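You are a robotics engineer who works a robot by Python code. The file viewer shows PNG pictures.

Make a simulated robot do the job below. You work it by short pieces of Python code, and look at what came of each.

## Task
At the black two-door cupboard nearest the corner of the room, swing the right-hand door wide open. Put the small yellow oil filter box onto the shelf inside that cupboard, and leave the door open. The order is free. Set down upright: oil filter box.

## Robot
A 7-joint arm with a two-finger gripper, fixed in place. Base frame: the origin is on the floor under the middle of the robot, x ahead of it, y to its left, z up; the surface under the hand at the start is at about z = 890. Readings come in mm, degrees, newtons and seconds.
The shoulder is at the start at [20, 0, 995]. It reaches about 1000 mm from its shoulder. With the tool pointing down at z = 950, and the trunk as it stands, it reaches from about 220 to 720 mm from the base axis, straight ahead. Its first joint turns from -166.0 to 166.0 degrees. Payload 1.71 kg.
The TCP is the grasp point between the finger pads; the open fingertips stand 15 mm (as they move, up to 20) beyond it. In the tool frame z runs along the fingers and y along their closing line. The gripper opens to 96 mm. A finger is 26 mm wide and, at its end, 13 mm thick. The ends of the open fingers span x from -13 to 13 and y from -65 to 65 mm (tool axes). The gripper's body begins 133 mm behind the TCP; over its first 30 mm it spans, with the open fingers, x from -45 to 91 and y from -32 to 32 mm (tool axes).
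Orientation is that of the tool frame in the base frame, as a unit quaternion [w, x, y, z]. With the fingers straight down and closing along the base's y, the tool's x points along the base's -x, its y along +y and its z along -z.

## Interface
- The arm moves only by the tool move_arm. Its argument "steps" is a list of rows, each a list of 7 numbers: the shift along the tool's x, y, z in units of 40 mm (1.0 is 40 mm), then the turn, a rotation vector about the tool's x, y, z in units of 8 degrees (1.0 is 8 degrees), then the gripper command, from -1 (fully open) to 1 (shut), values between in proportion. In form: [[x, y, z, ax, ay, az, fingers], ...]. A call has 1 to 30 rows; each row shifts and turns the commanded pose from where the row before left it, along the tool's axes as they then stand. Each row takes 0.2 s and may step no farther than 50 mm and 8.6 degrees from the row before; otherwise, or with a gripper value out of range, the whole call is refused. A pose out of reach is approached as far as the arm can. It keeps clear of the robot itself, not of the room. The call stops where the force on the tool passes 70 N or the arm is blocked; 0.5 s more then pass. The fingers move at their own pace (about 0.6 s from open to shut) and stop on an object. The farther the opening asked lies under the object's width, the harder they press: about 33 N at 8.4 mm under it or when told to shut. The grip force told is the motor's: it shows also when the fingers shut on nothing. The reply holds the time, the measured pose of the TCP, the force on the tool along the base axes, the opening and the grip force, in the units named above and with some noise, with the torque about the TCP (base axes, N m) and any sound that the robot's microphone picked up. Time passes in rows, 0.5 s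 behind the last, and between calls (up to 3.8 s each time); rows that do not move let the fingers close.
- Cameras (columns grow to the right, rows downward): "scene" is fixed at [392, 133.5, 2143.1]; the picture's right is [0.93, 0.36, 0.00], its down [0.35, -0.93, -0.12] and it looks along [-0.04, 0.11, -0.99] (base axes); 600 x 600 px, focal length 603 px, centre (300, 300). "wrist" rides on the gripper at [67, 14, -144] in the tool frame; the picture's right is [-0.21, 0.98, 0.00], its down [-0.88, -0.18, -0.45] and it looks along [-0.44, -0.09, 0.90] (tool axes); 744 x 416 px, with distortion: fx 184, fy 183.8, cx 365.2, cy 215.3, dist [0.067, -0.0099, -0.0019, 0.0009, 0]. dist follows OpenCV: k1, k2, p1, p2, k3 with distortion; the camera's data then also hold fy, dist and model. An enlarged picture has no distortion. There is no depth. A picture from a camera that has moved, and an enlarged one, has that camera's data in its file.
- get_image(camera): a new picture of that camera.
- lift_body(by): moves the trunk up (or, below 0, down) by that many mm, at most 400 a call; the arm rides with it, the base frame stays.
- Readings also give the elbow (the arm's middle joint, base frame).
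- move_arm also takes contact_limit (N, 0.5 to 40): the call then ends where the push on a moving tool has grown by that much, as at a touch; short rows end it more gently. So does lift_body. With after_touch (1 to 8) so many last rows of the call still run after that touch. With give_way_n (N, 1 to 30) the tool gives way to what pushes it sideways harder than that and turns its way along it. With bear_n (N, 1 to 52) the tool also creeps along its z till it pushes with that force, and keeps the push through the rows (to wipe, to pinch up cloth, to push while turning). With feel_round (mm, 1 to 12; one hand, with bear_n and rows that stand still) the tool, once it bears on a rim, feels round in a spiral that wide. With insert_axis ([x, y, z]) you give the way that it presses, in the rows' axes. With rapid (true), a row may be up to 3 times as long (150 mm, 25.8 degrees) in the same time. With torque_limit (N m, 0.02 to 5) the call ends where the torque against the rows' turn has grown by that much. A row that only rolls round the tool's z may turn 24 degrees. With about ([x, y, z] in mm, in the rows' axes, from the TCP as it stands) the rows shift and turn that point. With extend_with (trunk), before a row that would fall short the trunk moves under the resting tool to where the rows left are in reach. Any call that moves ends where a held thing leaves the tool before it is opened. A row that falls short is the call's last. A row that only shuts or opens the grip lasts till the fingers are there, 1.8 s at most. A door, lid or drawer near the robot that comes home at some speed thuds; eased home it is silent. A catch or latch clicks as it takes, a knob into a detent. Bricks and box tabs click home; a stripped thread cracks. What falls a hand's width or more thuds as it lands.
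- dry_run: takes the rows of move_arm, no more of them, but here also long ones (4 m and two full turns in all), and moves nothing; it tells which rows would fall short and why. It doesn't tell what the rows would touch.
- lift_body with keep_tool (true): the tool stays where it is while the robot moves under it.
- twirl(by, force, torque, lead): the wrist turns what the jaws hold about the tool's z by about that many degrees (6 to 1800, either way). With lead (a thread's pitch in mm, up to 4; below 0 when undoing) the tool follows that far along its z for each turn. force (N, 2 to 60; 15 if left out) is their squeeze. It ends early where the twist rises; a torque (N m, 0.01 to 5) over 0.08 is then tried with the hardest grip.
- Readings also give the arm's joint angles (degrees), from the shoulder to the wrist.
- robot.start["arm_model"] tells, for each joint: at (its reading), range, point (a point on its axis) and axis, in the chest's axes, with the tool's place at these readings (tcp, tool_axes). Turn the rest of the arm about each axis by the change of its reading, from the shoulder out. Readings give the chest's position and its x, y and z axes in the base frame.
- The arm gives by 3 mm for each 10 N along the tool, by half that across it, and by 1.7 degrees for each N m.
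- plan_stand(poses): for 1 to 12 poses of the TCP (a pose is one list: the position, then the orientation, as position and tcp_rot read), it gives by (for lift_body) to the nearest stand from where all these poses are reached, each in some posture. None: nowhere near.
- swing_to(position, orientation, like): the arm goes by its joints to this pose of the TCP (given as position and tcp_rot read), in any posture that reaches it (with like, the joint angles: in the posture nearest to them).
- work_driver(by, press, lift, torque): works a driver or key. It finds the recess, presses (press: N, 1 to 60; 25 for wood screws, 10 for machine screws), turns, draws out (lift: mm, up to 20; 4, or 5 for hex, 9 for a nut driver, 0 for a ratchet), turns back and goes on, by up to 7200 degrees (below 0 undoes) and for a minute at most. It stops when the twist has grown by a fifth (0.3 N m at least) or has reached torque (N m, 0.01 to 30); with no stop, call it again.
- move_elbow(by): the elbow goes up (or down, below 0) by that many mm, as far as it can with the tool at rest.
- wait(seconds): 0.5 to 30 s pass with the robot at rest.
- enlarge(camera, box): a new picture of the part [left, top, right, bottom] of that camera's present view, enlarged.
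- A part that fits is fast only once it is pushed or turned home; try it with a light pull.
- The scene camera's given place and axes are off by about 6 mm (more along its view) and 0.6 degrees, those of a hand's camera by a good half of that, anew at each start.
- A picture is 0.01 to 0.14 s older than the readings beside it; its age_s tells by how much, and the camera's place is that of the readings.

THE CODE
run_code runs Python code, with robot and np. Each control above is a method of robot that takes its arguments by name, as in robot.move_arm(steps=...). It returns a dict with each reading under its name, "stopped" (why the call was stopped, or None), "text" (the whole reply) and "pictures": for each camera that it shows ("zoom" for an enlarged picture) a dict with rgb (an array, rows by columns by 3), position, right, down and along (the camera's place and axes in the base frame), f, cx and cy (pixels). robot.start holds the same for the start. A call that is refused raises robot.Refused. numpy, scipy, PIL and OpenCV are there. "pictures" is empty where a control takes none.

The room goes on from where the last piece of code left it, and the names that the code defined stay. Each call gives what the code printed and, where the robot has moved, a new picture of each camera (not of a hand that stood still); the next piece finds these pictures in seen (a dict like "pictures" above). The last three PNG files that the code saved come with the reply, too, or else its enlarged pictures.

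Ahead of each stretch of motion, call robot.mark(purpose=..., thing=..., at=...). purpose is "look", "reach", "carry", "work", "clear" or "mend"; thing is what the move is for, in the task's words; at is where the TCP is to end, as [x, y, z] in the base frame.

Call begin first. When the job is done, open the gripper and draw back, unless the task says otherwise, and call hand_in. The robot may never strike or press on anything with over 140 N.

Request:
begin()

```text
The code runs in /workdir/runs/start0.
t: 0.0
position: [216.6, 471.5, 1120.6]
tcp_rot: [-0.001, 0.0, 1.0, 0.001]
contact_force: [0.5, 0.1, 0.4]
torque: [0.01, 0.02, 0.0]
grip_width: 95.8
grasp_force: 0.0
joint angles: [-66.0, 18.2, 5.2, 75.6, -2.5, 85.8, 71.1]
elbow: [83.2, 147.6, 1368.4]
trunk travel left (down, up): [-74.0, 311.0]
chest position: [15.7, 0.3, 994.6]
chest axes: [[0.9999, 0.0, -0.0165], [0.0, 1.0, -0.0001], [0.0165, 0.0001, 0.9999]]
at 0 s; pictures: scene, wrist
```

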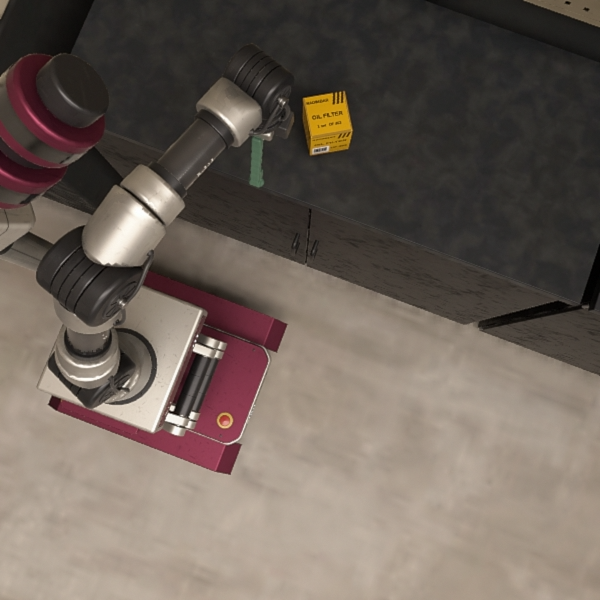

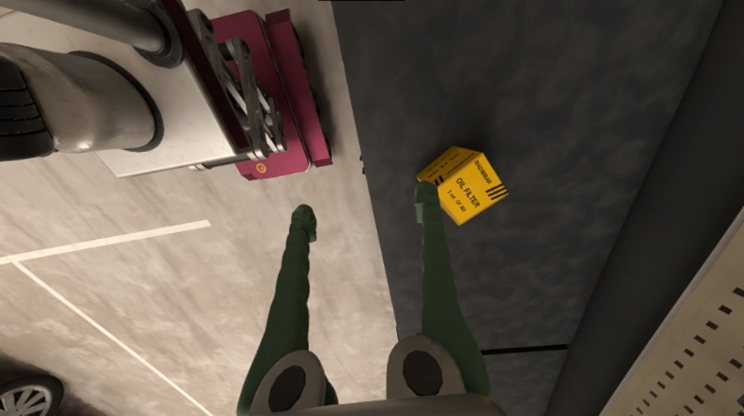

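```python
import json
s=robot.start
for k,v in s.items():
    if k=='pictures':
        for c,p in v.items():
            print(c,{a:(b if a!='rgb' else b.shape) for a,b in p.items()})
    else: print(k,v)
r=robot.enlarge(camera='scene',box=[250,180,370,300])
z1=r['pictures']['zoom']
print({a:(b if a!='rgb' else b.shape) for a,b in z1.items()})
r=robot.enlarge(camera='scene',box=[278,73,378,173])
z2=r['pictures']['zoom']
r=robot.enlarge(camera='scene',box=[0,0,300,300])
z3=r['pictures']['zoom']
```

```text
stopped None
text t: 0.0
position: [216.6, 471.5, 1120.6]
tcp_rot: [-0.001, 0.0, 1.0, 0.001]
contact_force: [0.5, 0.1, 0.4]
torque: [0.01, 0.02, 0.0]
grip_width: 95.8
grasp_force: 0.0
joint angles: [-66.0, 18.2, 5.2, 75.6, -2.5, 85.8, 71.1]
elbow: [83.2, 147.6, 1368.4]
trunk travel left (down, up): [-74.0, 311.0]
chest position: [15.7, 0.3, 994.6]
chest axes: [[0.9999, 0.0, -0.0165], [0.0, 1.0, -0.0001], [0.0165, 0.0001, 0.9999]]
t 0.0
position [216.6, 471.5, 1120.6]
tcp_rot [-0.001, 0.0, 1.0, 0.001]
contact_force [0.5, 0.1, 0.4]
torque [0.01, 0.02, 0.0]
grip_width 95.8
grasp_force 0.0
joint angles [-66.0, 18.2, 5.2, 75.6, -2.5, 85.8, 71.1]
elbow [83.2, 147.6, 1368.4]
trunk travel left (down, up) [-74.0, 311.0]
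chest position [15.7, 0.3, 994.6]
chest axes [[0.9999, 0.0, -0.0165], [0.0, 1.0, -0.0001], [0.0165, 0.0001, 0.9999]]
scene {'position': array([ 392. ,  133.5, 2143.1]), 'right': array([0.9348, 0.3552, 0.    ]), 'down': array([ 0.3529, -0.9285, -0.1153]), 'along': array([-0.041 ,  0.1078, -0.9933]), 'f': 602.7, 'cx': 300.0, 'cy': 300.0, 'age_s': 0.097, 'rgb': (600, 600, 3)}
wrist {'position': array([ 149.3,  484.7, 1265. ]), 'right': array([0.2068, 0.9784, 0.0018]), 'down': array([ 0.8762, -0.186 ,  0.4446]), 'along': array([ 0.4353, -0.0904, -0.8958]), 'f': 184.0, 'cx': 365.2, 'cy': 215.3, 'fy': 183.8, 'dist': array([ 0.067 , -0.0099, -0.0019,  0.0009,  0.    ]), 'model': 'radial', 'age_s': 0.104, 'rgb': (416, 744, 3)}
arm_model {'at': [-65.96, 18.23, 5.25, 75.63, -2.45, 85.82, 71.08], 'range': [[-164.0, 164.0], [-84.0, 118.0], [-147.0, 147.0], [2.0, 147.0], [-164.0, 164.0], [-115.0, 115.0], [-172.0, 172.0]], 'point': [[6.4, 0.0, -168.9], [3.6, -0.1, 0.5], [17.1, 34.4, 115.4], [60.4, 149.6, 371.8], [96.7, 253.6, 403.7], [171.3, 470.1, 389.8], [173.6, 470.3, 319.9]], 'axis': [[0.0165, 0.0001, -0.9999], [-0.9131, 0.4074, -0.015], [0.1118, 0.2856, 0.9518], [-0.9451, 0.3264, 0.013], [0.3251, 0.9437, -0.0607], [-0.9456, 0.3239, -0.0297], [0.0321, 0.002, -0.9995]], 'slides': [False, False, False, False, False, False, False], 'tcp': [179.6, 470.7, 133.0], 'tool_axes': [[-0.9995, -0.0004, -0.0321], [-0.0005, 1.0, 0.002], [0.0321, 0.002, -0.9995]]}
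{'position': array([ 392. ,  133.5, 2143.1]), 'right': array([0.9348, 0.3552, 0.    ]), 'down': array([ 0.3529, -0.9285, -0.1153]), 'along': array([-0.041 ,  0.1078, -0.9933]), 'f': 3013.4, 'cx': 250.0, 'cy': 600.0, 'age_s': 0.097, 'rgb': (600, 600, 3)}
at 0 s; pictures: 002_zoom.png, 003_zoom.png, 004_zoom.png
```

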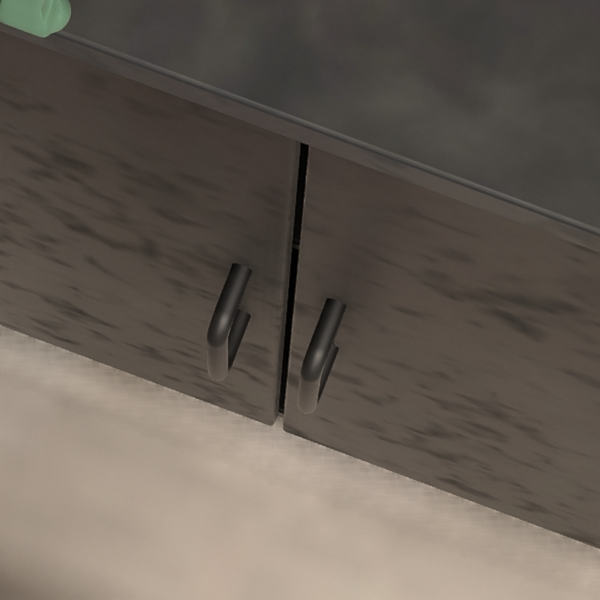

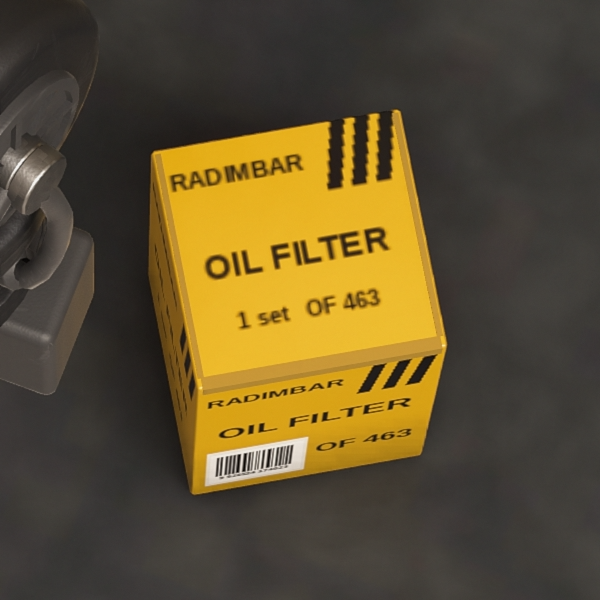

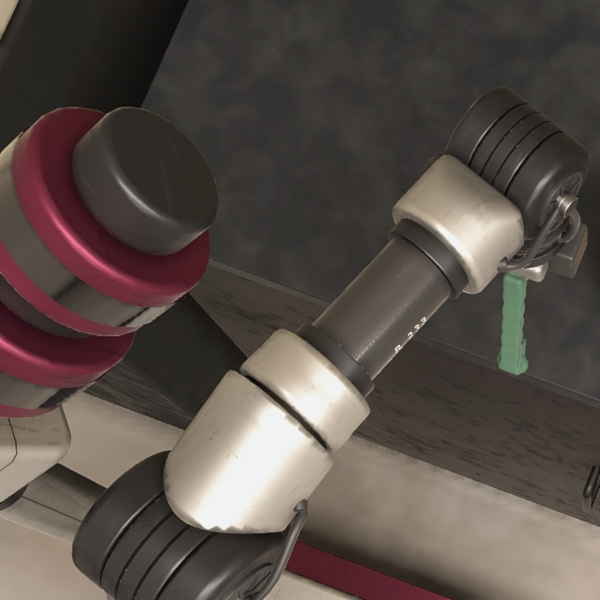

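```python
from PIL import Image
import cv2
def gam(im,g=0.5):
    return (255*(im/255.0)**g).astype(np.uint8)
def save(im,name,g=1.0,scale=1):
    im=gam(im,g)
    if scale!=1: im=cv2.resize(im,None,fx=scale,fy=scale,interpolation=cv2.INTER_CUBIC)
    Image.fromarray(im).save(name)
S0=s['pictures']['scene'];W0=s['pictures']['wrist']
save(S0['rgb'],'a.png',0.6,2)
save(W0['rgb'],'b.png',0.6,2)
r=robot.enlarge(camera='scene',box=[400,200,600,400])
z4=r['pictures']['zoom'];save(z4['rgb'],'c.png',0.6)
```

```text
at 0 s; pictures: a.png, b.png, c.png
```

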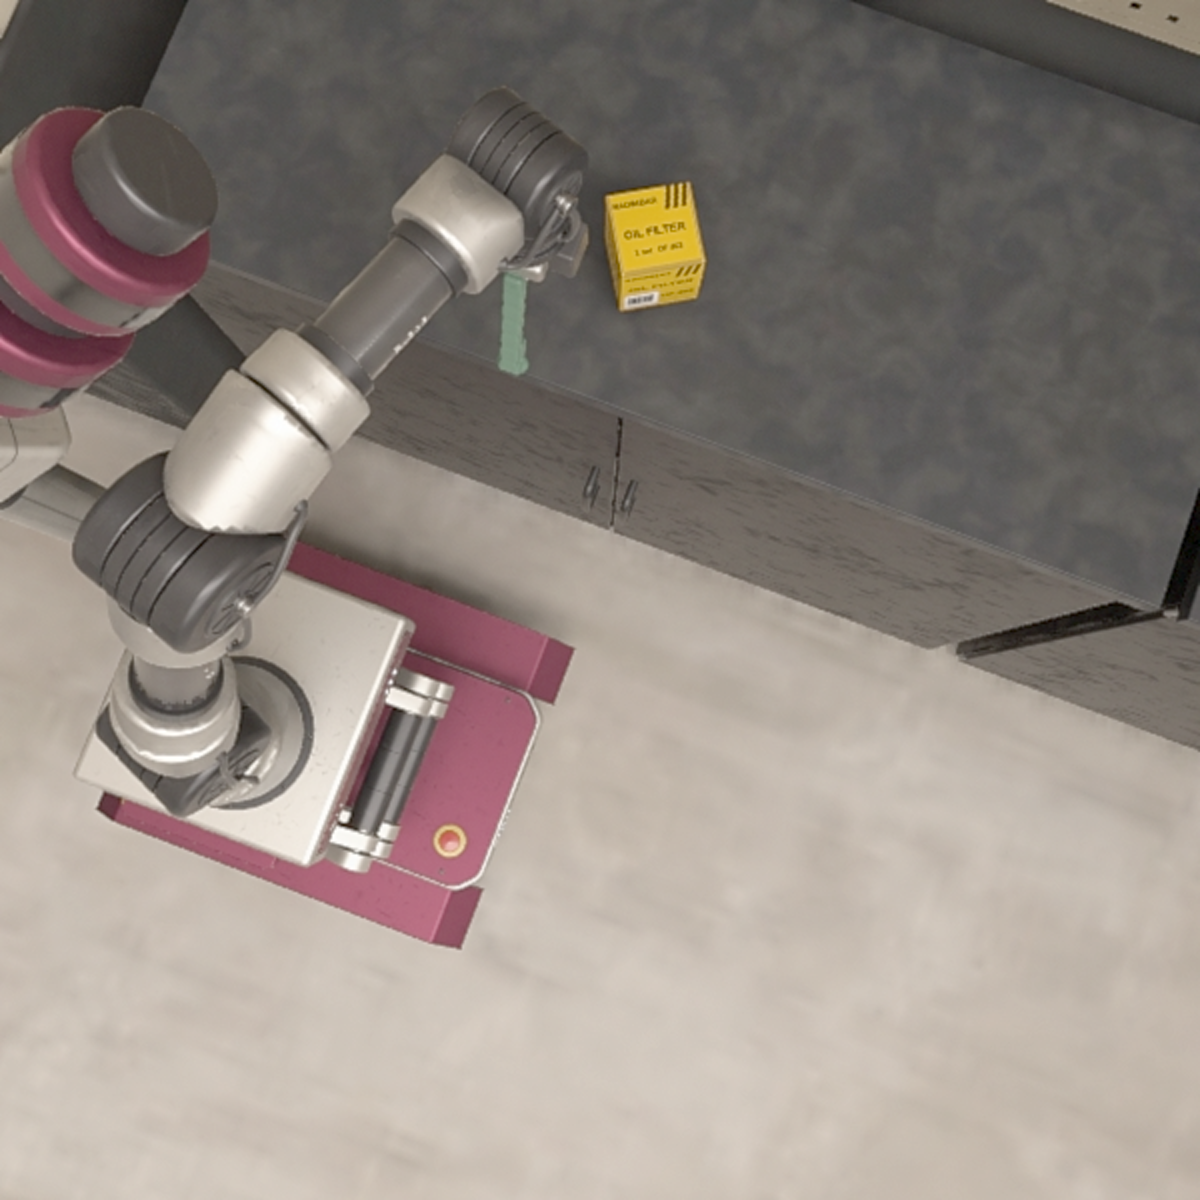

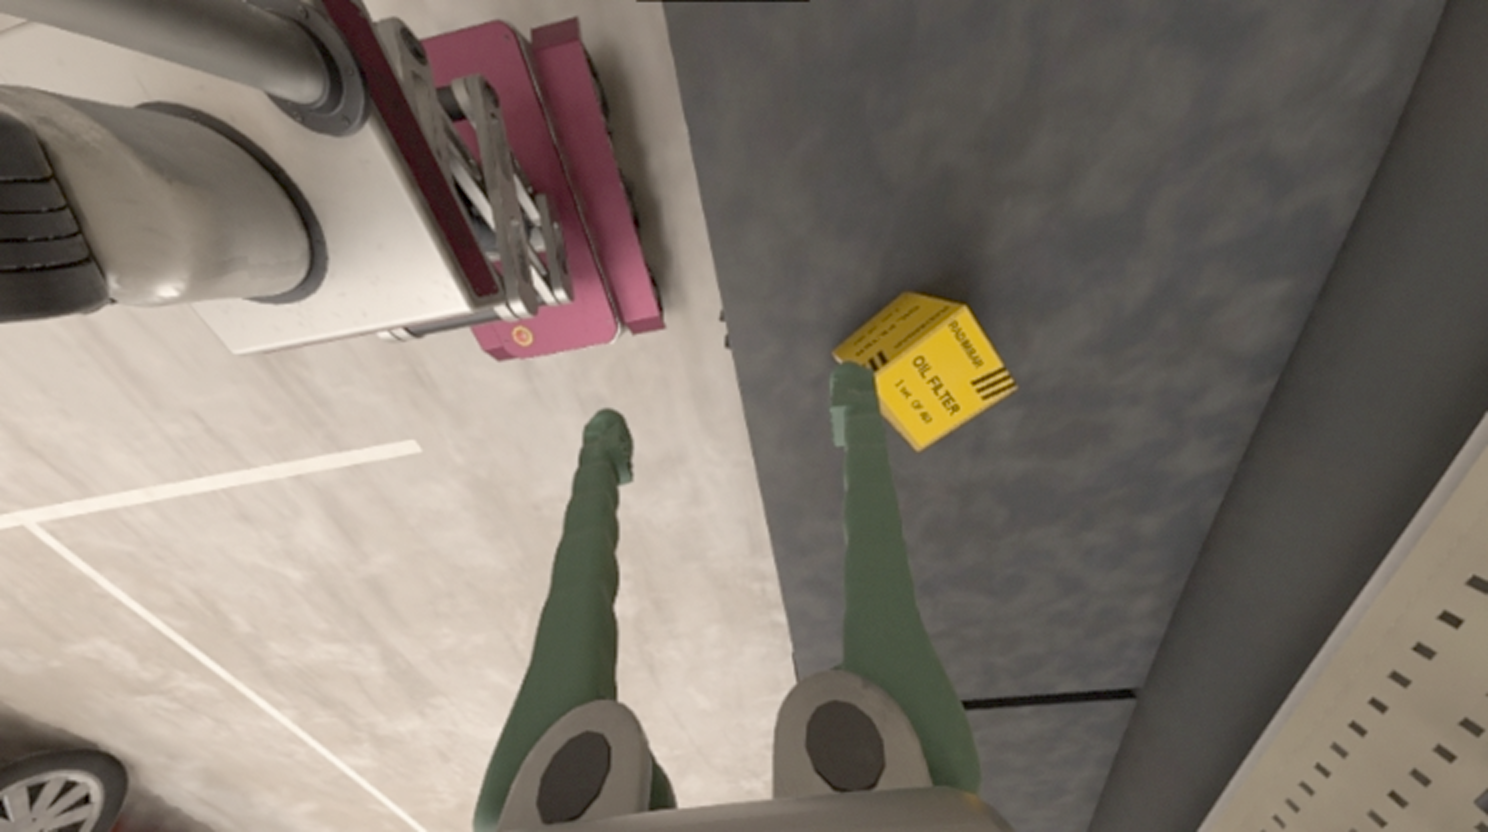

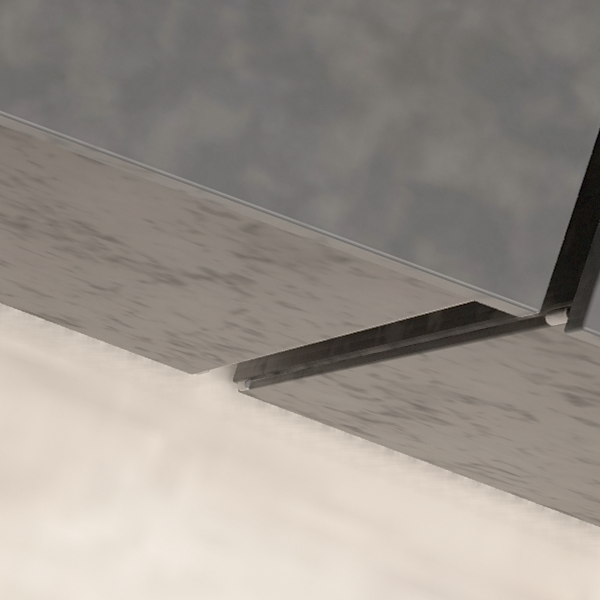

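```python
from scipy.spatial.transform import Rotation as Rot
np.set_printoptions(precision=1,suppress=True,linewidth=160)
def ray(p,u,v):
    if 'dist' in p and p.get('dist') is not None and np.any(p['dist']):
        K=np.array([[p['f'],0,p['cx']],[0,p.get('fy',p['f']),p['cy']],[0,0,1]])
        xy=cv2.undistortPointsIter(np.array([[[u,v]]],float),K,np.array(p['dist'],float),None,None,(3,100,1e-9))[0,0]
    else:
        xy=[(u-p['cx'])/p['f'],(v-p['cy'])/p.get('fy',p['f'])]
    d=np.array(p['along'])+xy[0]*np.array(p['right'])+xy[1]*np.array(p['down'])
    return np.array(p['position'],float),d/np.linalg.norm(d)
def hit(p,u,v,ax,val):
    o,d=ray(p,u,v);return o+d*(val-o[ax])/d[ax]
def proj(p,P):
    P=np.atleast_2d(np.array(P,float))-p['position']
    c=np.stack([P@p['right'],P@p['down'],P@p['along']],1)
    K=np.array([[p['f'],0,p['cx']],[0,p.get('fy',p['f']),p['cy']],[0,0,1]])
    D=np.array(p['dist'],float) if p.get('dist') is not None else np.zeros(5)
    return cv2.projectPoints(c,np.zeros(3),np.zeros(3),K,D)[0][:,0]
def tri(*obs):
    A=np.zeros((3,3));b=np.zeros(3);rs=[ray(*o) for o in obs]
    for o,d in rs:
        M=np.eye(3)-np.outer(d,d);A+=M;b+=M@o
    X=np.linalg.solve(A,b)
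    return X,[round(float(np.linalg.norm(np.cross(X-o,d))),1) for o,d in rs]
r=robot.enlarge(camera='wrist',box=[400,130,520,240])
w1=r['pictures']['zoom'];print({a:(b if a!='rgb' else b.shape) for a,b in w1.items()})
save(w1['rgb'],'a.png',0.8)
r=robot.enlarge(camera='wrist',box=[330,135,400,195])
w2=r['pictures']['zoom'];print({a:(b if a!='rgb' else b.shape) for a,b in w2.items()})
save(w2['rgb'],'b.png',0.6)
```

```text
{'position': array([ 149.3,  484.7, 1265. ]), 'right': array([0.2, 1. , 0. ]), 'down': array([ 0.9, -0.2,  0.4]), 'along': array([ 0.4, -0.1, -0.9]), 'f': 706.8, 'cx': 20.8, 'cy': 322.0, 'age_s': 0.104, 'rgb': (417, 744, 3)}
{'position': array([ 149.3,  484.7, 1265. ]), 'right': array([0.2, 1. , 0. ]), 'down': array([ 0.9, -0.2,  0.4]), 'along': array([ 0.4, -0.1, -0.9]), 'f': 1299.0, 'cx': 373.5, 'cy': 559.6, 'age_s': 0.104, 'rgb': (417, 744, 3)}
at 0 s; pictures: a.png, b.png
```

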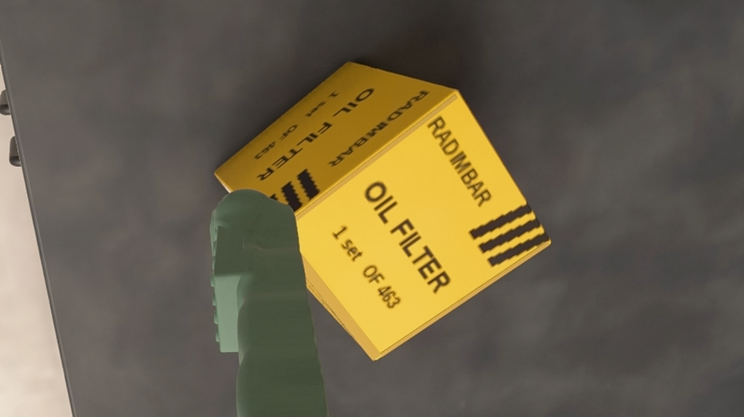

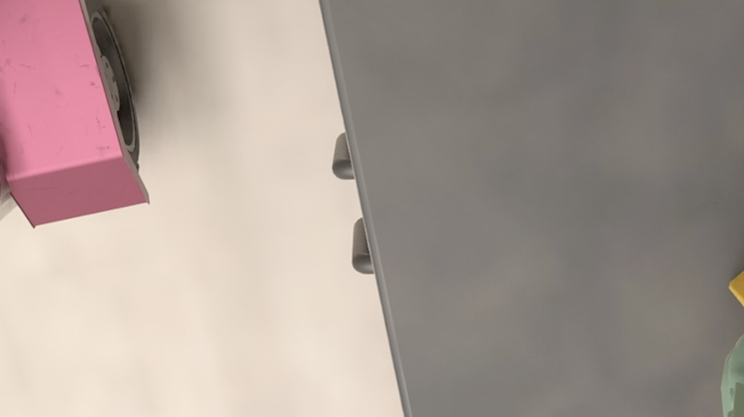

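```python
print('box top')
for n,a,b in [('RAD corner',(152,151),(458,91)),('stripe corner',(399,109),(551,242)),('463 corner',(447,349),(375,361))]:
    print(n,tri((z2,*a),(w1,*b)))
print('bottom',tri((z2,192,494),(w1,214,173)),tri((z2,148,272),(w1,350,61)))
for z in (890,):
    print('edge',hit(z1,100,57,2,z),hit(z1,590,222,2,z),hit(z4,538,313,2,z),hit(z3,215,262,2,z))
    print('edge w',hit(w2,320,0,2,z),hit(w2,403,415,2,z),hit(W0,333,5,2,z),hit(W0,396,325,2,z))
print('handle R',tri((z1,313,368),(w2,364,262)),'L',tri((z1,219,332),(w2,344,168)))
for y in (440,450,460,470):
    print(y,'gap top',hit(z1,304,144,1,y),'gap bot',hit(z1,284,431,1,y),'R top mount',hit(z1,337,301,1,y),'R low mount',hit(z1,331,348,1,y),'hinge top',hit(z4,475,301,1,y),'hinge bot',hit(z4,193,374,1,y))
print('wall',hit(z3,142,105,2,890),hit(z3,187,5,2,890))
```

```text
box top
RAD corner (array([ 212.8,  622.1, 1024.8]), [4.0, 4.0])
stripe corner (array([ 281.7,  670.1, 1009.6]), [5.0, 5.0])
463 corner (array([ 323.1,  602.2, 1008.1]), [2.2, 2.2])
bottom (array([253.6, 557.6, 928.4]), [0.7, 0.7]) (array([212.7, 618.9, 942.7]), [1.9, 1.9])
edge [197.3 465.2 890. ] [417.9 471.9 890. ] [889.7 468.5 890. ] [-179.9  465.7  890. ]
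edge w [166.3 467.3 890. ] [285.2 465.9 890. ] [  2.9 470.3 890. ] [728.7 461.6 890. ]
handle R (array([315.7, 441.3, 539.1]), [4.6, 4.6]) L (array([262.2, 441.3, 542.7]), [5.3, 5.3])
440 gap top [298.5 440.  968.6] gap bot [298.  440.  297.5] R top mount [320.5 440.  711.3] R low mount [320.7 440.  597. ] hinge top [817. 440. 970.] hinge bot [812.  440.  307.6]
450 gap top [295.5 450.  930.3] gap bot [295.  450.  237.2] R top mount [318.2 450.  664.6] R low mount [318.3 450.  546.5] hinge top [830.9 450.  931.7] hinge bot [825.7 450.  247.7]
460 gap top [292.4 460.  892. ] gap bot [291.9 460.  177. ] R top mount [315.8 460.  617.9] R low mount [316.  460.  496.1] hinge top [844.7 460.  893.5] hinge bot [839.4 460.  187.8]
470 gap top [289.4 470.  853.7] gap bot [288.8 470.  116.8] R top mount [313.5 470.  571.2] R low mount [313.7 470.  445.6] hinge top [858.6 470.  855.2] hinge bot [853.1 470.  127.9]
wall [-324.9  602.6  890. ] [-324.7  728.3  890. ]
at 0 s; pictures: none, as the robot has not moved
```

```python
z5=robot.enlarge(camera='scene',box=[210,100,310,200])['pictures']['zoom']
z6=robot.enlarge(camera='scene',box=[120,260,320,460])['pictures']['zoom']
w3=robot.enlarge(camera='wrist',box=[270,150,470,262])['pictures']['zoom']
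def q2R(q): return Rot.from_quat([q[1],q[2],q[3],q[0]]).as_matrix()
def R2q(R):
    q=Rot.from_matrix(R).as_quat();return [q[3],q[0],q[1],q[2]]
P0=np.array(s['position']);R0=q2R(s['tcp_rot'])
def draw(p,pts,g=0.7,col=(255,0,0),im=None):
    if im is None: im=gam(p['rgb'],g).copy()
    for u,v in proj(p,pts):
        if abs(u)<5000 and abs(v)<5000: cv2.drawMarker(im,(int(round(u)),int(round(v))),col,cv2.MARKER_CROSS,9,1)
    return im
tips=[P0+R0@np.array([x,y,15]) for x in(-13,13) for y in (-65,-48,48,65)]
save(draw(z5,tips),'a.png');save(draw(w3,tips+[P0]),'b.png');save(z6['rgb'],'c.png',0.7)
```

```text
at 0 s; pictures: a.png, b.png, c.png
```

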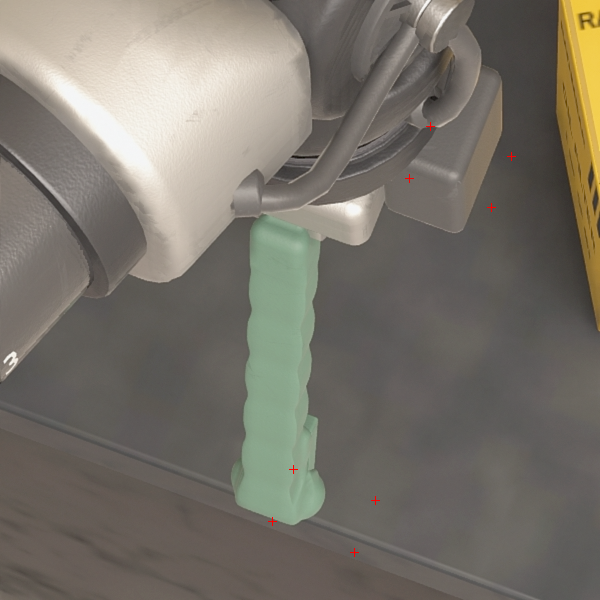

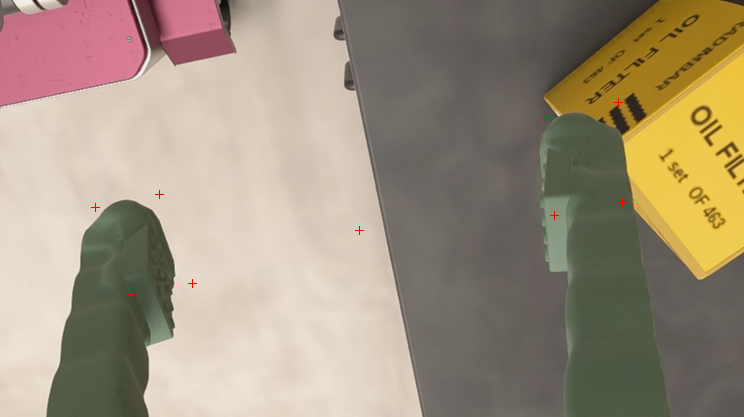

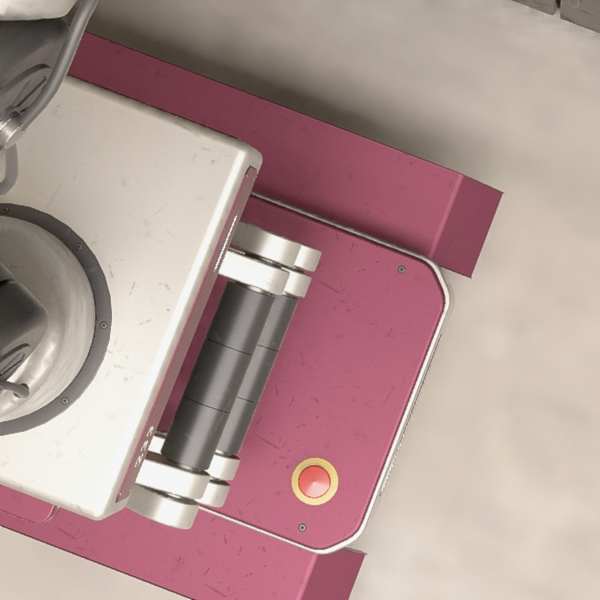

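```python
from scipy.optimize import least_squares
def adjS(p,e):
    Rm=Rot.from_rotvec(np.radians(e[3:6])).as_matrix();q=dict(p)
    q['position']=p['position']+e[:3]
    for k in('right','down','along'): q[k]=Rm@p[k]
    return q
CW=np.stack([W0['right'],W0['down'],W0['along']],1); CT=R0.T@CW  # camera axes in tool frame
def adjW(p,e):
    C=np.stack([p['right'],p['down'],p['along']],1);Rt=C@CT.T
    Rm=Rot.from_rotvec(Rt@np.radians(e[3:6])).as_matrix();q=dict(p)
    q['position']=p['position']+Rt@e[:3]
    for k in('right','down','along'): q[k]=Rm@p[k]
    return q
def corner(b,i,j,k):
    x,y,z0,yaw,w,d,h=b;c,s_=np.cos(np.radians(yaw)),np.sin(np.radians(yaw))
    return np.array([x+i*w/2*c-j*d/2*s_,y+i*w/2*s_+j*d/2*c,z0+k*h])
def res(X):
    eS,eW,b,H=X[:6],X[6:12],X[12:19],X[19:]
    r=list(eS[:3]/[4,4,8])+list(eS[3:]/0.45)+list(eW[:3]/2.5)+list(eW[3:]/0.25)+[(b[2]-890)/4]
    a=adjS(z2,eS)
    for c,uv in [((-1,1,1),(152,151)),((1,1,1),(399,109)),((1,-1,1),(447,349)),((-1,-1,1),(198,392)),((-1,-1,0),(192,494)),((1,-1,0),(422,455)),((-1,1,0),(148,272))]:
        r+=list((proj(a,corner(b,*c))[0]-uv)/2)
    a=adjW(w1,eW)
    for c,uv in [((-1,1,1),(458,90)),((1,1,1),(552,242)),((1,-1,1),(375,362)),((-1,-1,0),(214,173)),((-1,1,0),(350,61))]:
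        r+=list((proj(a,corner(b,*c))[0]-uv)/2)
    r+=list((proj(adjS(z5,eS),P0+R0@[0,-56,12])[0]-(279,488))/8)
    xr,xl,yh,zh,ye=H
    r+=list((proj(adjS(z1,eS),[xr,yh,zh])[0]-(313,368))/3)+list((proj(adjS(z1,eS),[xl,yh,zh])[0]-(219,332))/3)
    r+=list((proj(adjW(w2,eW),[xr,yh,zh])[0]-(364,262))/3)+list((proj(adjW(w2,eW),[xl,yh,zh])[0]-(344,168))/3)
    for p,uv in[(z1,(100,57)),(z1,(590,228)),(z4,(538,316))]: r.append((hit(adjS(p,eS),*uv,2,b[2])[1]-ye)/2)
    for p,uv in[(w2,(320,0)),(w2,(403,415)),(W0,(333,5))]: r.append((hit(adjW(p,eW),*uv,2,b[2])[1]-ye)/2)
    return np.array(r)
X0=np.r_[np.zeros(12),270,615,890,33,80,80,110,320,270,440,540,467]
f=least_squares(res,X0);X=f.x
print(np.round(X[:12],2).tolist());print(X[12:19],X[19:]);print(f.fun)
print(np.sqrt(np.diag(np.linalg.inv(f.jac.T@f.jac))))
eS,eW=X[:6],X[6:12]
A=lambda p:adjS(p,eS); B=lambda p:adjW(p,eW)
for y in (465,470,475,480):
    print(y,'gap top',hit(A(z1),304,144,1,y),'gap bot',hit(A(z1),284,431,1,y),'R top mount',hit(A(z1),337,301,1,y),'R low mount',hit(A(z1),331,348,1,y),'hinge top',hit(A(z4),475,301,1,y),'hinge bot',hit(A(z4),193,374,1,y))
print('fender',tri((A(z6),503,192),(B(w2),149,203)),tri((A(z6),463,173),(B(w2),123,155)),tri((A(z6),471,277),(B(w2),35,226)))
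print('trunk',tri((A(z6),258,155),(B(W0),236,153)),tri((A(z6),100,515),(B(W0),117,176)))
```

```text
[3.22, 1.95, -4.6, -0.09, -0.52, -0.12, 1.47, -0.06, -1.24, -0.09, -0.04, -0.3]
[279.1 626.2 888.5  31.1  83.8  84.4  97.6] [329.4 273.7 444.6 494.2 467.2]
[ 0.8  0.5 -0.6 -0.2 -1.2 -0.3  0.6 -0.  -0.5 -0.4 -0.2 -1.2 -0.4  0.1  0.3  0.1  0.1  0.1 -0.1  0.2 -0.  -0.4  0.5 -0.3 -0.1  0.3 -0.1 -0.  -0.1  0.3  0.2
  0.  -0.4 -0.1  0.   0.1 -0.1  0.  -0.3 -0.2 -0.  -0.3  0.3  0.2  0.2  0.3  0.1 -1.5  0.7 -0.7  0.3 -0.1  1.4]
[3.2 3.4 6.6 0.2 0.2 0.2 2.  2.  2.1 0.2 0.2 0.2 2.  2.5 3.2 0.3 0.7 0.7 1.4 3.1 2.9 3.  9.9 2.2]
465 gap top [306.5 465.  867.7] gap bot [312.2 465.  135.5] R top mount [332.6 465.  587.5] R low mount [333.9 465.  462.8] hinge top [868.5 465.  869.9] hinge bot [871.1 465.  144.8]
470 gap top [305.1 470.  848.4] gap bot [311.  470.  105.1] R top mount [331.7 470.  564. ] R low mount [333.  470.  437.4] hinge top [875.6 470.  850.7] hinge bot [878.3 470.  114.6]
475 gap top [303.8 475.  829.1] gap bot [309.7 475.   74.7] R top mount [330.7 475.  540.5] R low mount [332.1 475.  412. ] hinge top [882.8 475.  831.4] hinge bot [885.5 475.   84.3]
480 gap top [302.4 480.  809.9] gap bot [308.5 480.   44.4] R top mount [329.8 480.  517. ] R low mount [331.1 480.  386.5] hinge top [890.  480.  812.2] hinge bot [892.8 480.   54.1]
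fender (array([322.7, 259.4, 154.9]), [0.9, 0.9]) (array([276.1, 259.7, 201.7]), [0.3, 0.3]) (array([322.4, 159.6, 153.3]), [0.1, 0.1])
trunk (array([159.9, 178.5, 801.4]), [6.4, 6.4]) (array([ 155.8, -102.7,  811.2]), [1.9, 1.9])
at 0 s; pictures: none, as the robot has not moved
```

```python
from scipy.interpolate import CubicSpline, PchipInterpolator
AM=s['arm_model'];Q0=np.array(AM['at']);PT=np.array(AM['point']);AX=np.array(AM['axis']);RNG=np.array(AM['range'])
last=dict(s)
def fk(q,st=None):
    st=st or last
    R=np.eye(3);t=np.zeros(3);pts=[];axs=[]
    for i in range(7):
        pts.append(R@PT[i]+t);axs.append(R@AX[i])
        Ri=Rot.from_rotvec(AX[i]/np.linalg.norm(AX[i])*np.radians(q[i]-Q0[i])).as_matrix()
        t=t+R@(PT[i]-Ri@PT[i]);R=R@Ri
    C=np.array(st['chest axes']).T;c=np.array(st['chest position'])
    return C@(R@np.array(AM['tcp'])+t)+c,C@R@np.array(AM['tool_axes']).T,np.array(pts)@C.T+c,np.array(axs)@C.T
def ik(q,P,R,st=None):
    q=np.array(q,float)
    for _ in range(40):
        p,r,pts,axs=fk(q,st)
        e=np.r_[(P-p)/300,Rot.from_matrix(R@r.T).as_rotvec()]
        if np.linalg.norm(e)<1e-4:break
        J=np.array([np.r_[np.cross(axs[i],p-pts[i])/300,axs[i]] for i in range(7)]).T
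        q=np.clip(q+np.degrees(J.T@np.linalg.solve(J@J.T+1e-3*np.eye(6),e)),RNG[:,0],RNG[:,1])
    return q,np.linalg.norm(e)
def ori(h,t,roll=0):
    h,t=np.radians([h,t]);z=np.array([np.cos(h)*np.cos(t),np.sin(h)*np.cos(t),-np.sin(t)]);y=np.array([-np.sin(h),np.cos(h),0])
    return np.stack([np.cross(y,z),y,z],1)@Rot.from_euler('z',roll,degrees=True).as_matrix()
def ht(R):
    h=np.degrees(np.arctan2(-R[0,1],R[1,1]));d=np.array([np.cos(np.radians(h)),np.sin(np.radians(h)),0])
    t=np.degrees(np.arctan2(-R[2,2],R[:,2]@d));return h,t,np.degrees(np.arcsin(R[2,1]))
def gcmd(w): return float(np.clip(1-2*w/96,-1,1))
def cur(): return np.array(last['position'],float),q2R(last['tcp_rot'])
def here(w):
    P,R=cur();return [*P,*ht(R)[:2],w]
def path(wps,mm=40,deg=7,ease=(True,True)):
    # wps rows: x,y,z,heading,tilt,opening ; smooth curve, sampled to rows
    W=np.array(wps,float)
    cost=lambda D:np.maximum(np.linalg.norm(D[:,:3],axis=1)/mm,np.linalg.norm(D[:,3:5],axis=1)/deg)
    u=np.r_[0,np.cumsum(np.maximum(cost(np.diff(W,axis=0)),1e-3))]
    F=PchipInterpolator(u,W);uu=np.linspace(0,u[-1],2000);D=F(uu)
    c=np.r_[0,np.cumsum(cost(np.diff(D,axis=0)))];L=c[-1]
    n=1
    while True:
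        v=np.ones(n);i=np.arange(n)
        if ease[0]: v=np.minimum(v,(i+1)/2.5)
        if ease[1]: v=np.minimum(v,(n-i)/3)
        if v.sum()>=L:break
        n+=1
    S=F(np.interp(np.cumsum(v)/v.sum()*L,c,uu))
    return [(a[:3],ori(a[3],a[4]),a[5]) for a in S]
def rows(poses,start=None):
    P,R=start or cur();out=[]
    for p,r,w in poses:
        out.append([*map(float,R.T@(p-P)/40),*map(float,np.degrees(Rot.from_matrix(R.T@r).as_rotvec())/8),gcmd(w)]);P,R=p,r
    return out
def sim(poses,q=None,every=2,st=None):
    q=np.array(last['joint angles']) if q is None else q
    for i,(p,r,w) in enumerate(poses):
        q,e=ik(q,p,r,st);pts=fk(q,st)[2]
        if every and(i%every==0 or i==len(poses)-1): print(i,p,'q',q.round(),'elb',pts[3].round(),'wr',pts[5].round(),round(e,3))
    return q
def go(poses,**k):
    global last
    r=robot.move_arm(steps=rows(poses),**k);last=r;print(r['text']);print('head/tilt/roll',np.array(ht(cur()[1])));return r
print(fk(Q0)[:2])
pA=path([here(96),[275,370,1010,30,80,80],[320,350,800,72,58,58],[329,378,580,90,45,48]])
print(len(pA));qA=sim(pA)
print(robot.dry_run(steps=rows(pA)))
HG=np.array([877,478.])
def arc(P,th):
    c,s_=np.cos(np.radians(th)),np.sin(np.radians(th));d=P[:2]-HG
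    return np.array([HG[0]+c*d[0]-s_*d[1],HG[1]+s_*d[0]+c*d[1],P[2]])
G=np.array([329,442,515.])
pB=[(arc(G,t),ori(90+t,45),0) for t in range(0,50,5)]
qB=sim(pB,qA,1)
```

```text
(array([ 197.5,  471. , 1124.6]), array([[-1., -0.,  0.],
       [-0.,  1.,  0.],
       [-0.,  0., -1.]]))
19
0 [ 222.6  459.7 1112. ] q [-63.  18.   5.  78.  -2.  84.  65.] elb [  90.  146. 1366.] wr [ 220.  459. 1369.] 0.0
2 [ 248.   409.5 1071. ] q [-59.  12.   5.  94.  -4.  72.  50.] elb [  79.  105. 1381.] wr [ 229.  405. 1327.] 0.0
4 [ 271.3  373.1 1020.7] q [-55.   8.   4. 108.  -6.  56.  35.] elb [  72.   80. 1388.] wr [ 236.  355. 1274.] 0.0
6 [288.2 362.5 967.8] q [-52.   8.   4. 119.  -7.  39.  21.] elb [  76.   77. 1388.] wr [ 239.  321. 1217.] 0.0
8 [302.4 355.6 913.8] q [-45.  11.   7. 128.  -3.  20.   2.] elb [  96.   84. 1383.] wr [ 247.  284. 1154.] 0.0
10 [314.2 351.1 851.8] q [-22.  20.  26. 136.   8.   0. -27.] elb [ 170.   80. 1362.] wr [ 263.  244. 1080.] 0.0
12 [321.8 350.6 774.7] q [ -9.  38.  35. 139.  -3. -17. -38.] elb [ 284.   64. 1294.] wr [284. 212. 988.] 0.0
14 [326.3 357.9 696.4] q [ -6.  55.  33. 135. -16. -26. -46.] elb [ 364.   57. 1199.] wr [305. 198. 896.] 0.0
16 [328.7 370.6 618.7] q [ -4.  70.  31. 126. -26. -28. -51.] elb [ 407.   46. 1100.] wr [323. 195. 806.] 0.0
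18 [329. 378. 580.] q [ -3.  77.  31. 121. -31. -28. -52.] elb [ 418.   41. 1050.] wr [329. 196. 762.] 0.0
{'stopped': None, 'text': 'every row is in reach', 'every row is in reach': '', 'pictures': {}}
0 [329. 442. 515.] q [-11.  87.  31. 107. -29. -26. -52.] elb [411.  99. 984.] wr [329. 260. 697.] 0.0
1 [334.2 394.4 515. ] q [ -3.  88.  32. 109. -40. -20. -53.] elb [421.  40. 980.] wr [350. 213. 697.] 0.0
2 [343.6 347.4 515. ] q [  8.  90.  36. 109. -52. -10. -53.] elb [421. -32. 967.] wr [375. 168. 697.] 0.0
3 [357.  301.4 515. ] q [ 22.  96.  44. 107. -63.   7. -56.] elb [ 399. -123.  928.] wr [404. 126. 697.] 0.0
4 [374.4 256.7 515. ] q [ 34. 103.  53. 104. -65.  27. -67.] elb [ 359. -188.  882.] wr [436.  86. 697.] 0.0
5 [395.6 213.8 515. ] q [ 39. 106.  58.  98. -61.  39. -80.] elb [ 339. -212.  868.] wr [472.  49. 697.] 0.0
6 [420.4 172.8 515. ] q [ 40. 107.  61.  91. -57.  51. -91.] elb [ 331. -220.  862.] wr [511.  15. 697.] 0.0
7 [448.8 134.2 515. ] q [  40.  107.   64.   82.  -54.   61. -101.] elb [ 334. -216.  861.] wr [553. -15. 697.] 0.0
8 [480.3  98.2 515. ] q [  37.  107.   66.   70.  -51.   71. -111.] elb [ 344. -199.  860.] wr [597. -41. 697.] 0.0
9 [515.  65. 515.] q [  31.  108.   68.   54.  -50.   82. -122.] elb [ 362. -165.  857.] wr [643. -63. 697.] 0.0
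at 0 s; pictures: scene, wrist
```

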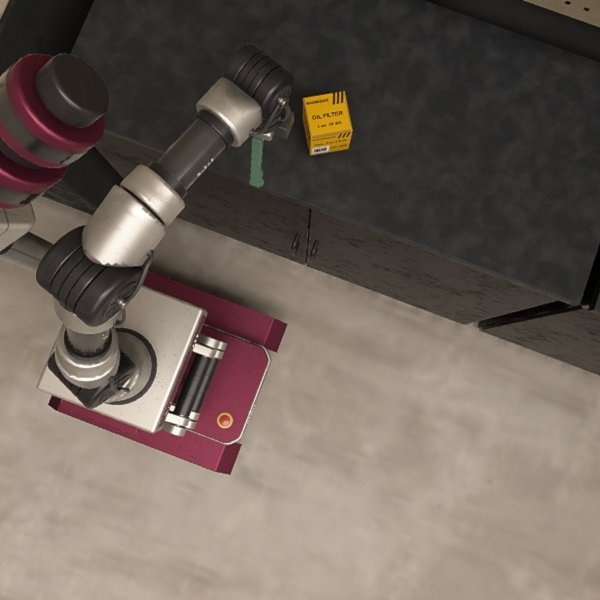

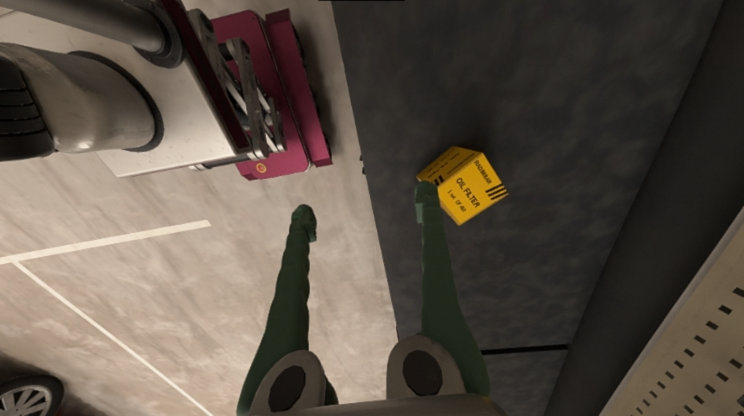

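```python
_fk=fk
def fk(q,st=None):
    st=st or last
    C=np.array(st['chest axes']).T
    p,r,pts,axs=_fk(q,st);C0=np.array(s['chest axes']).T
    return C0@p,C0@r,pts@C0.T,axs@C0.T
pA=path([here(96),[275,385,1010,30,80,80],[320,368,800,72,58,58],[329,378,580,90,45,48]])
robot.mark(purpose='reach',thing='handle of the right-hand cupboard door',at=[329,442,515])
r=go(pA)
print(fk(r['joint angles'])[0])
W1=robot.get_image(camera='wrist')['pictures']['wrist']
w4=robot.enlarge(camera='wrist',box=[270,110,470,290])['pictures']['zoom']
save(W1['rgb'],'a.png',0.7,2);save(w4['rgb'],'b.png',0.7,2)
```

```text
t: 4.8
position: [330.1, 377.5, 580.8]
tcp_rot: [0.271, -0.653, 0.654, 0.269]
contact_force: [0.6, 0.7, 0.5]
torque: [-0.02, -0.03, 0.01]
grip_width: 48.0
grasp_force: 0.1
joint angles: [-11.9, 72.6, 22.3, 123.7, -38.0, -36.2, -39.3]
elbow: [401.7, 95.4, 1080.9]
joints allow a turn about the tool's z of: [340.0, -220.0]
trunk travel left (down, up): [-74.0, 311.0]
chest position: [15.8, 0.4, 994.6]
chest axes: [[0.9999, 0.0, -0.0166], [0.0, 1.0, -0.0001], [0.0166, 0.0001, 0.9999]]
head/tilt/roll [89.9 45.1 -0.1]
[328.8 376.7 581.2]
at 5 s; pictures: scene, wrist, a.png, b.png
```

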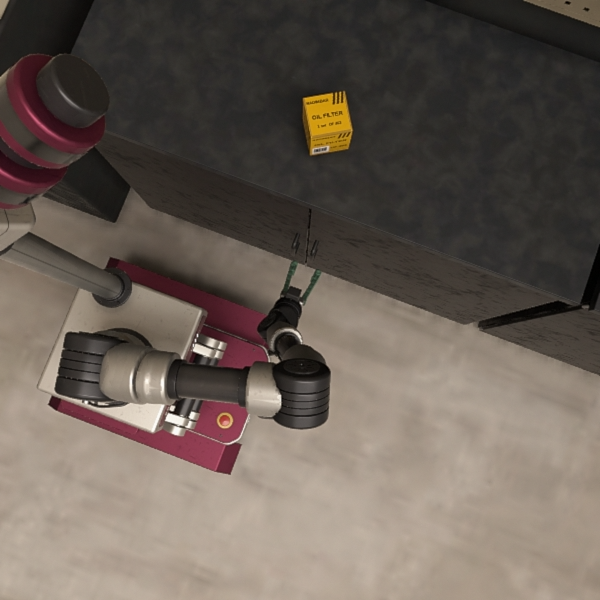

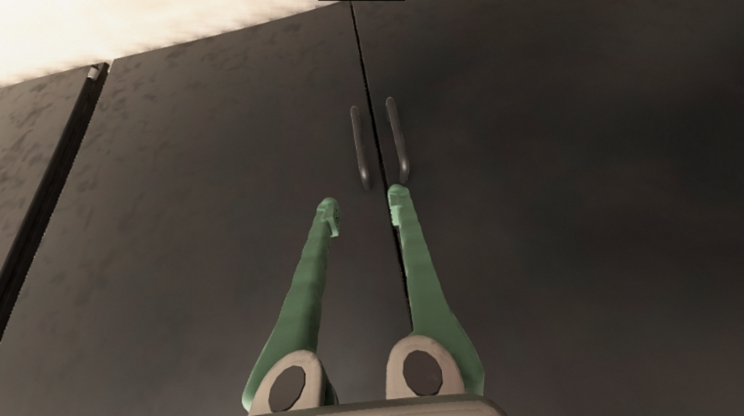

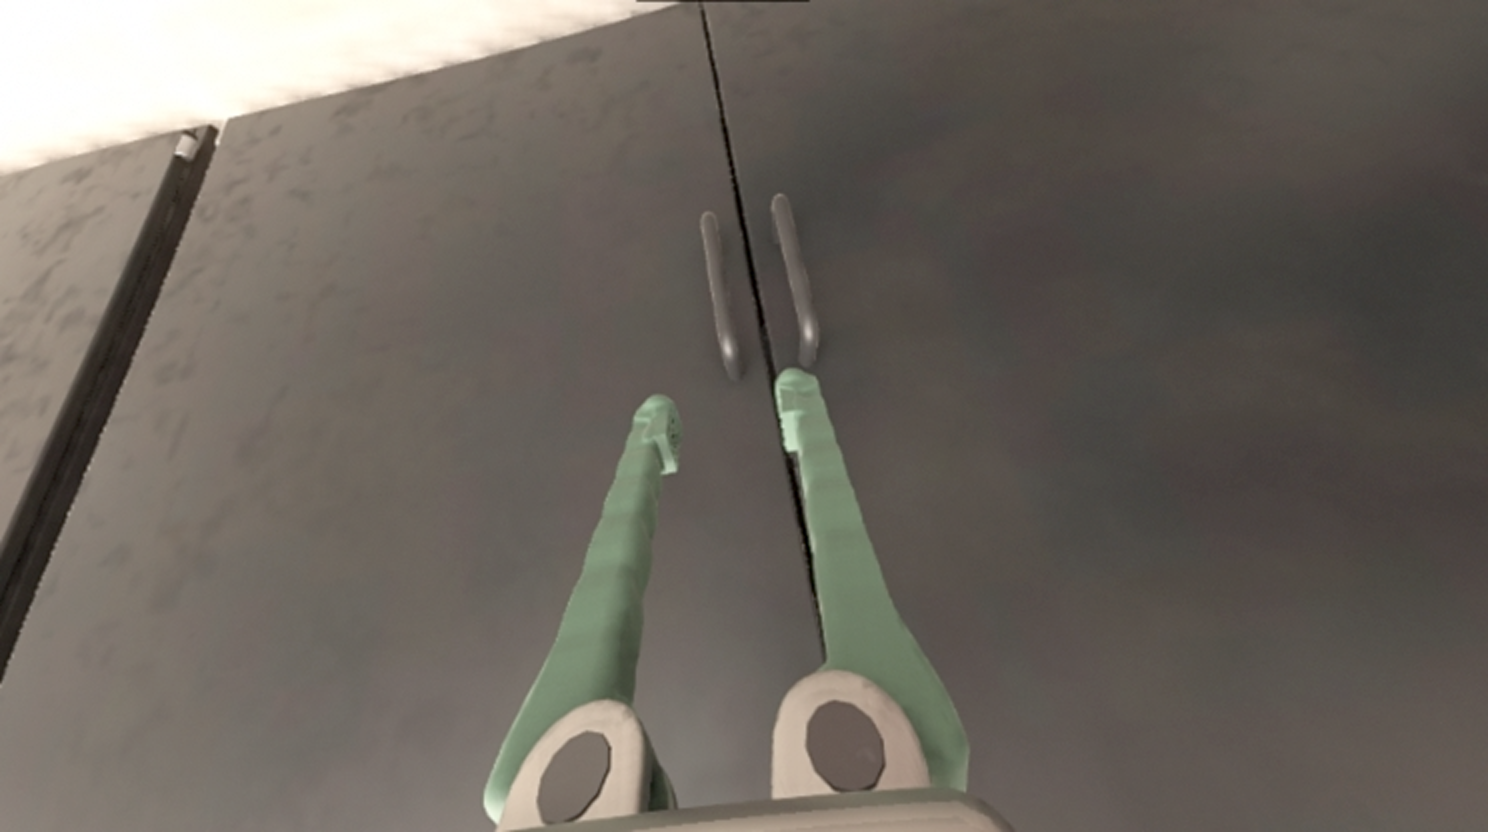

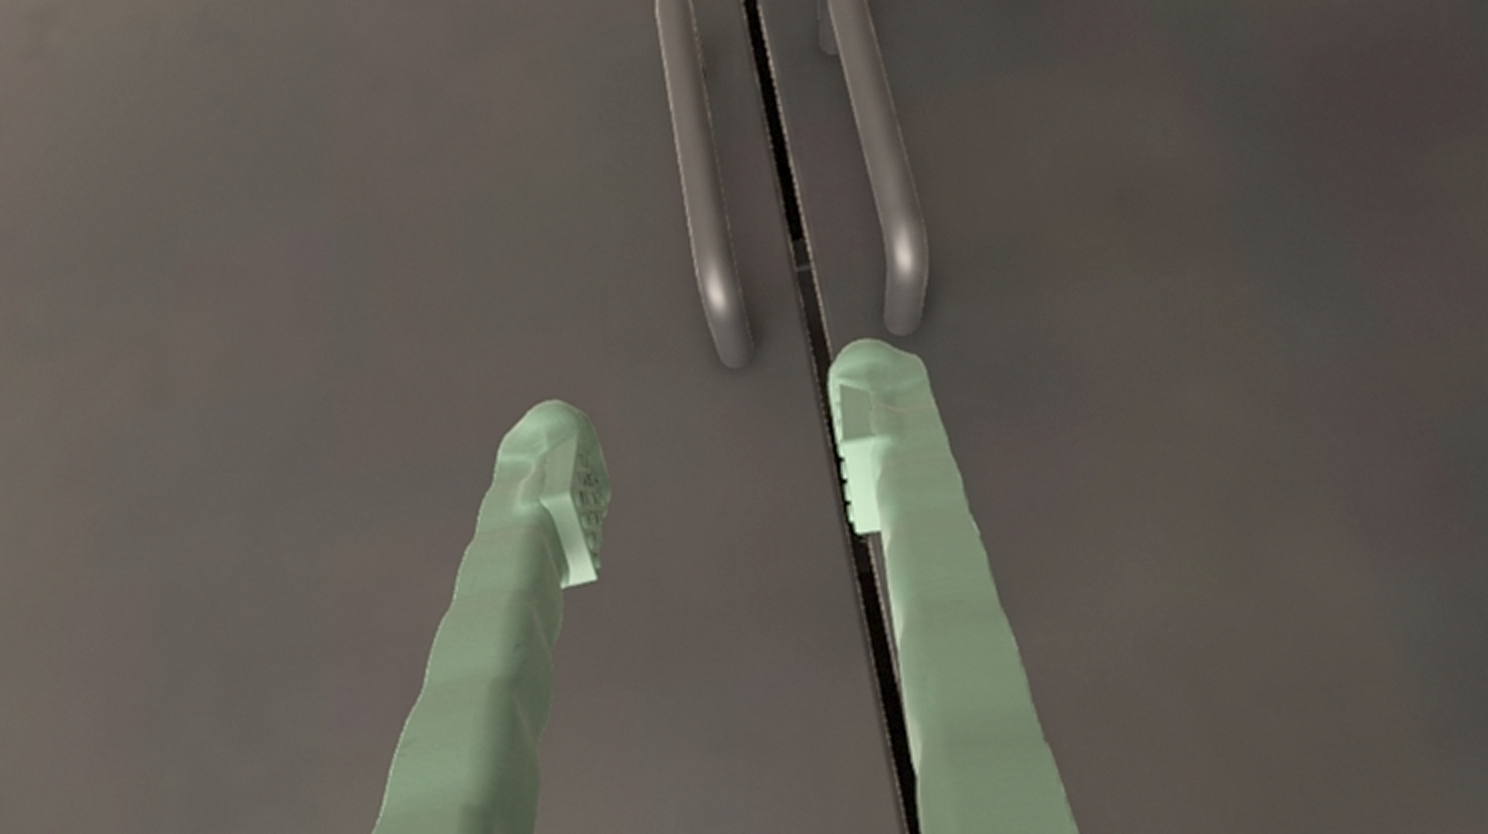

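```python
w5=robot.enlarge(camera='wrist',box=[300,85,460,200])['pictures']['zoom']
z7=robot.enlarge(camera='scene',box=[255,210,355,310])['pictures']['zoom']
w6=robot.enlarge(camera='wrist',box=[40,30,170,110])['pictures']['zoom']
save(w5['rgb'],'a.png',0.6,2);save(z7['rgb'],'b.png',0.6,2);save(w6['rgb'],'c.png',0.6,2)
```

```text
at 5 s; pictures: a.png, b.png, c.png
```

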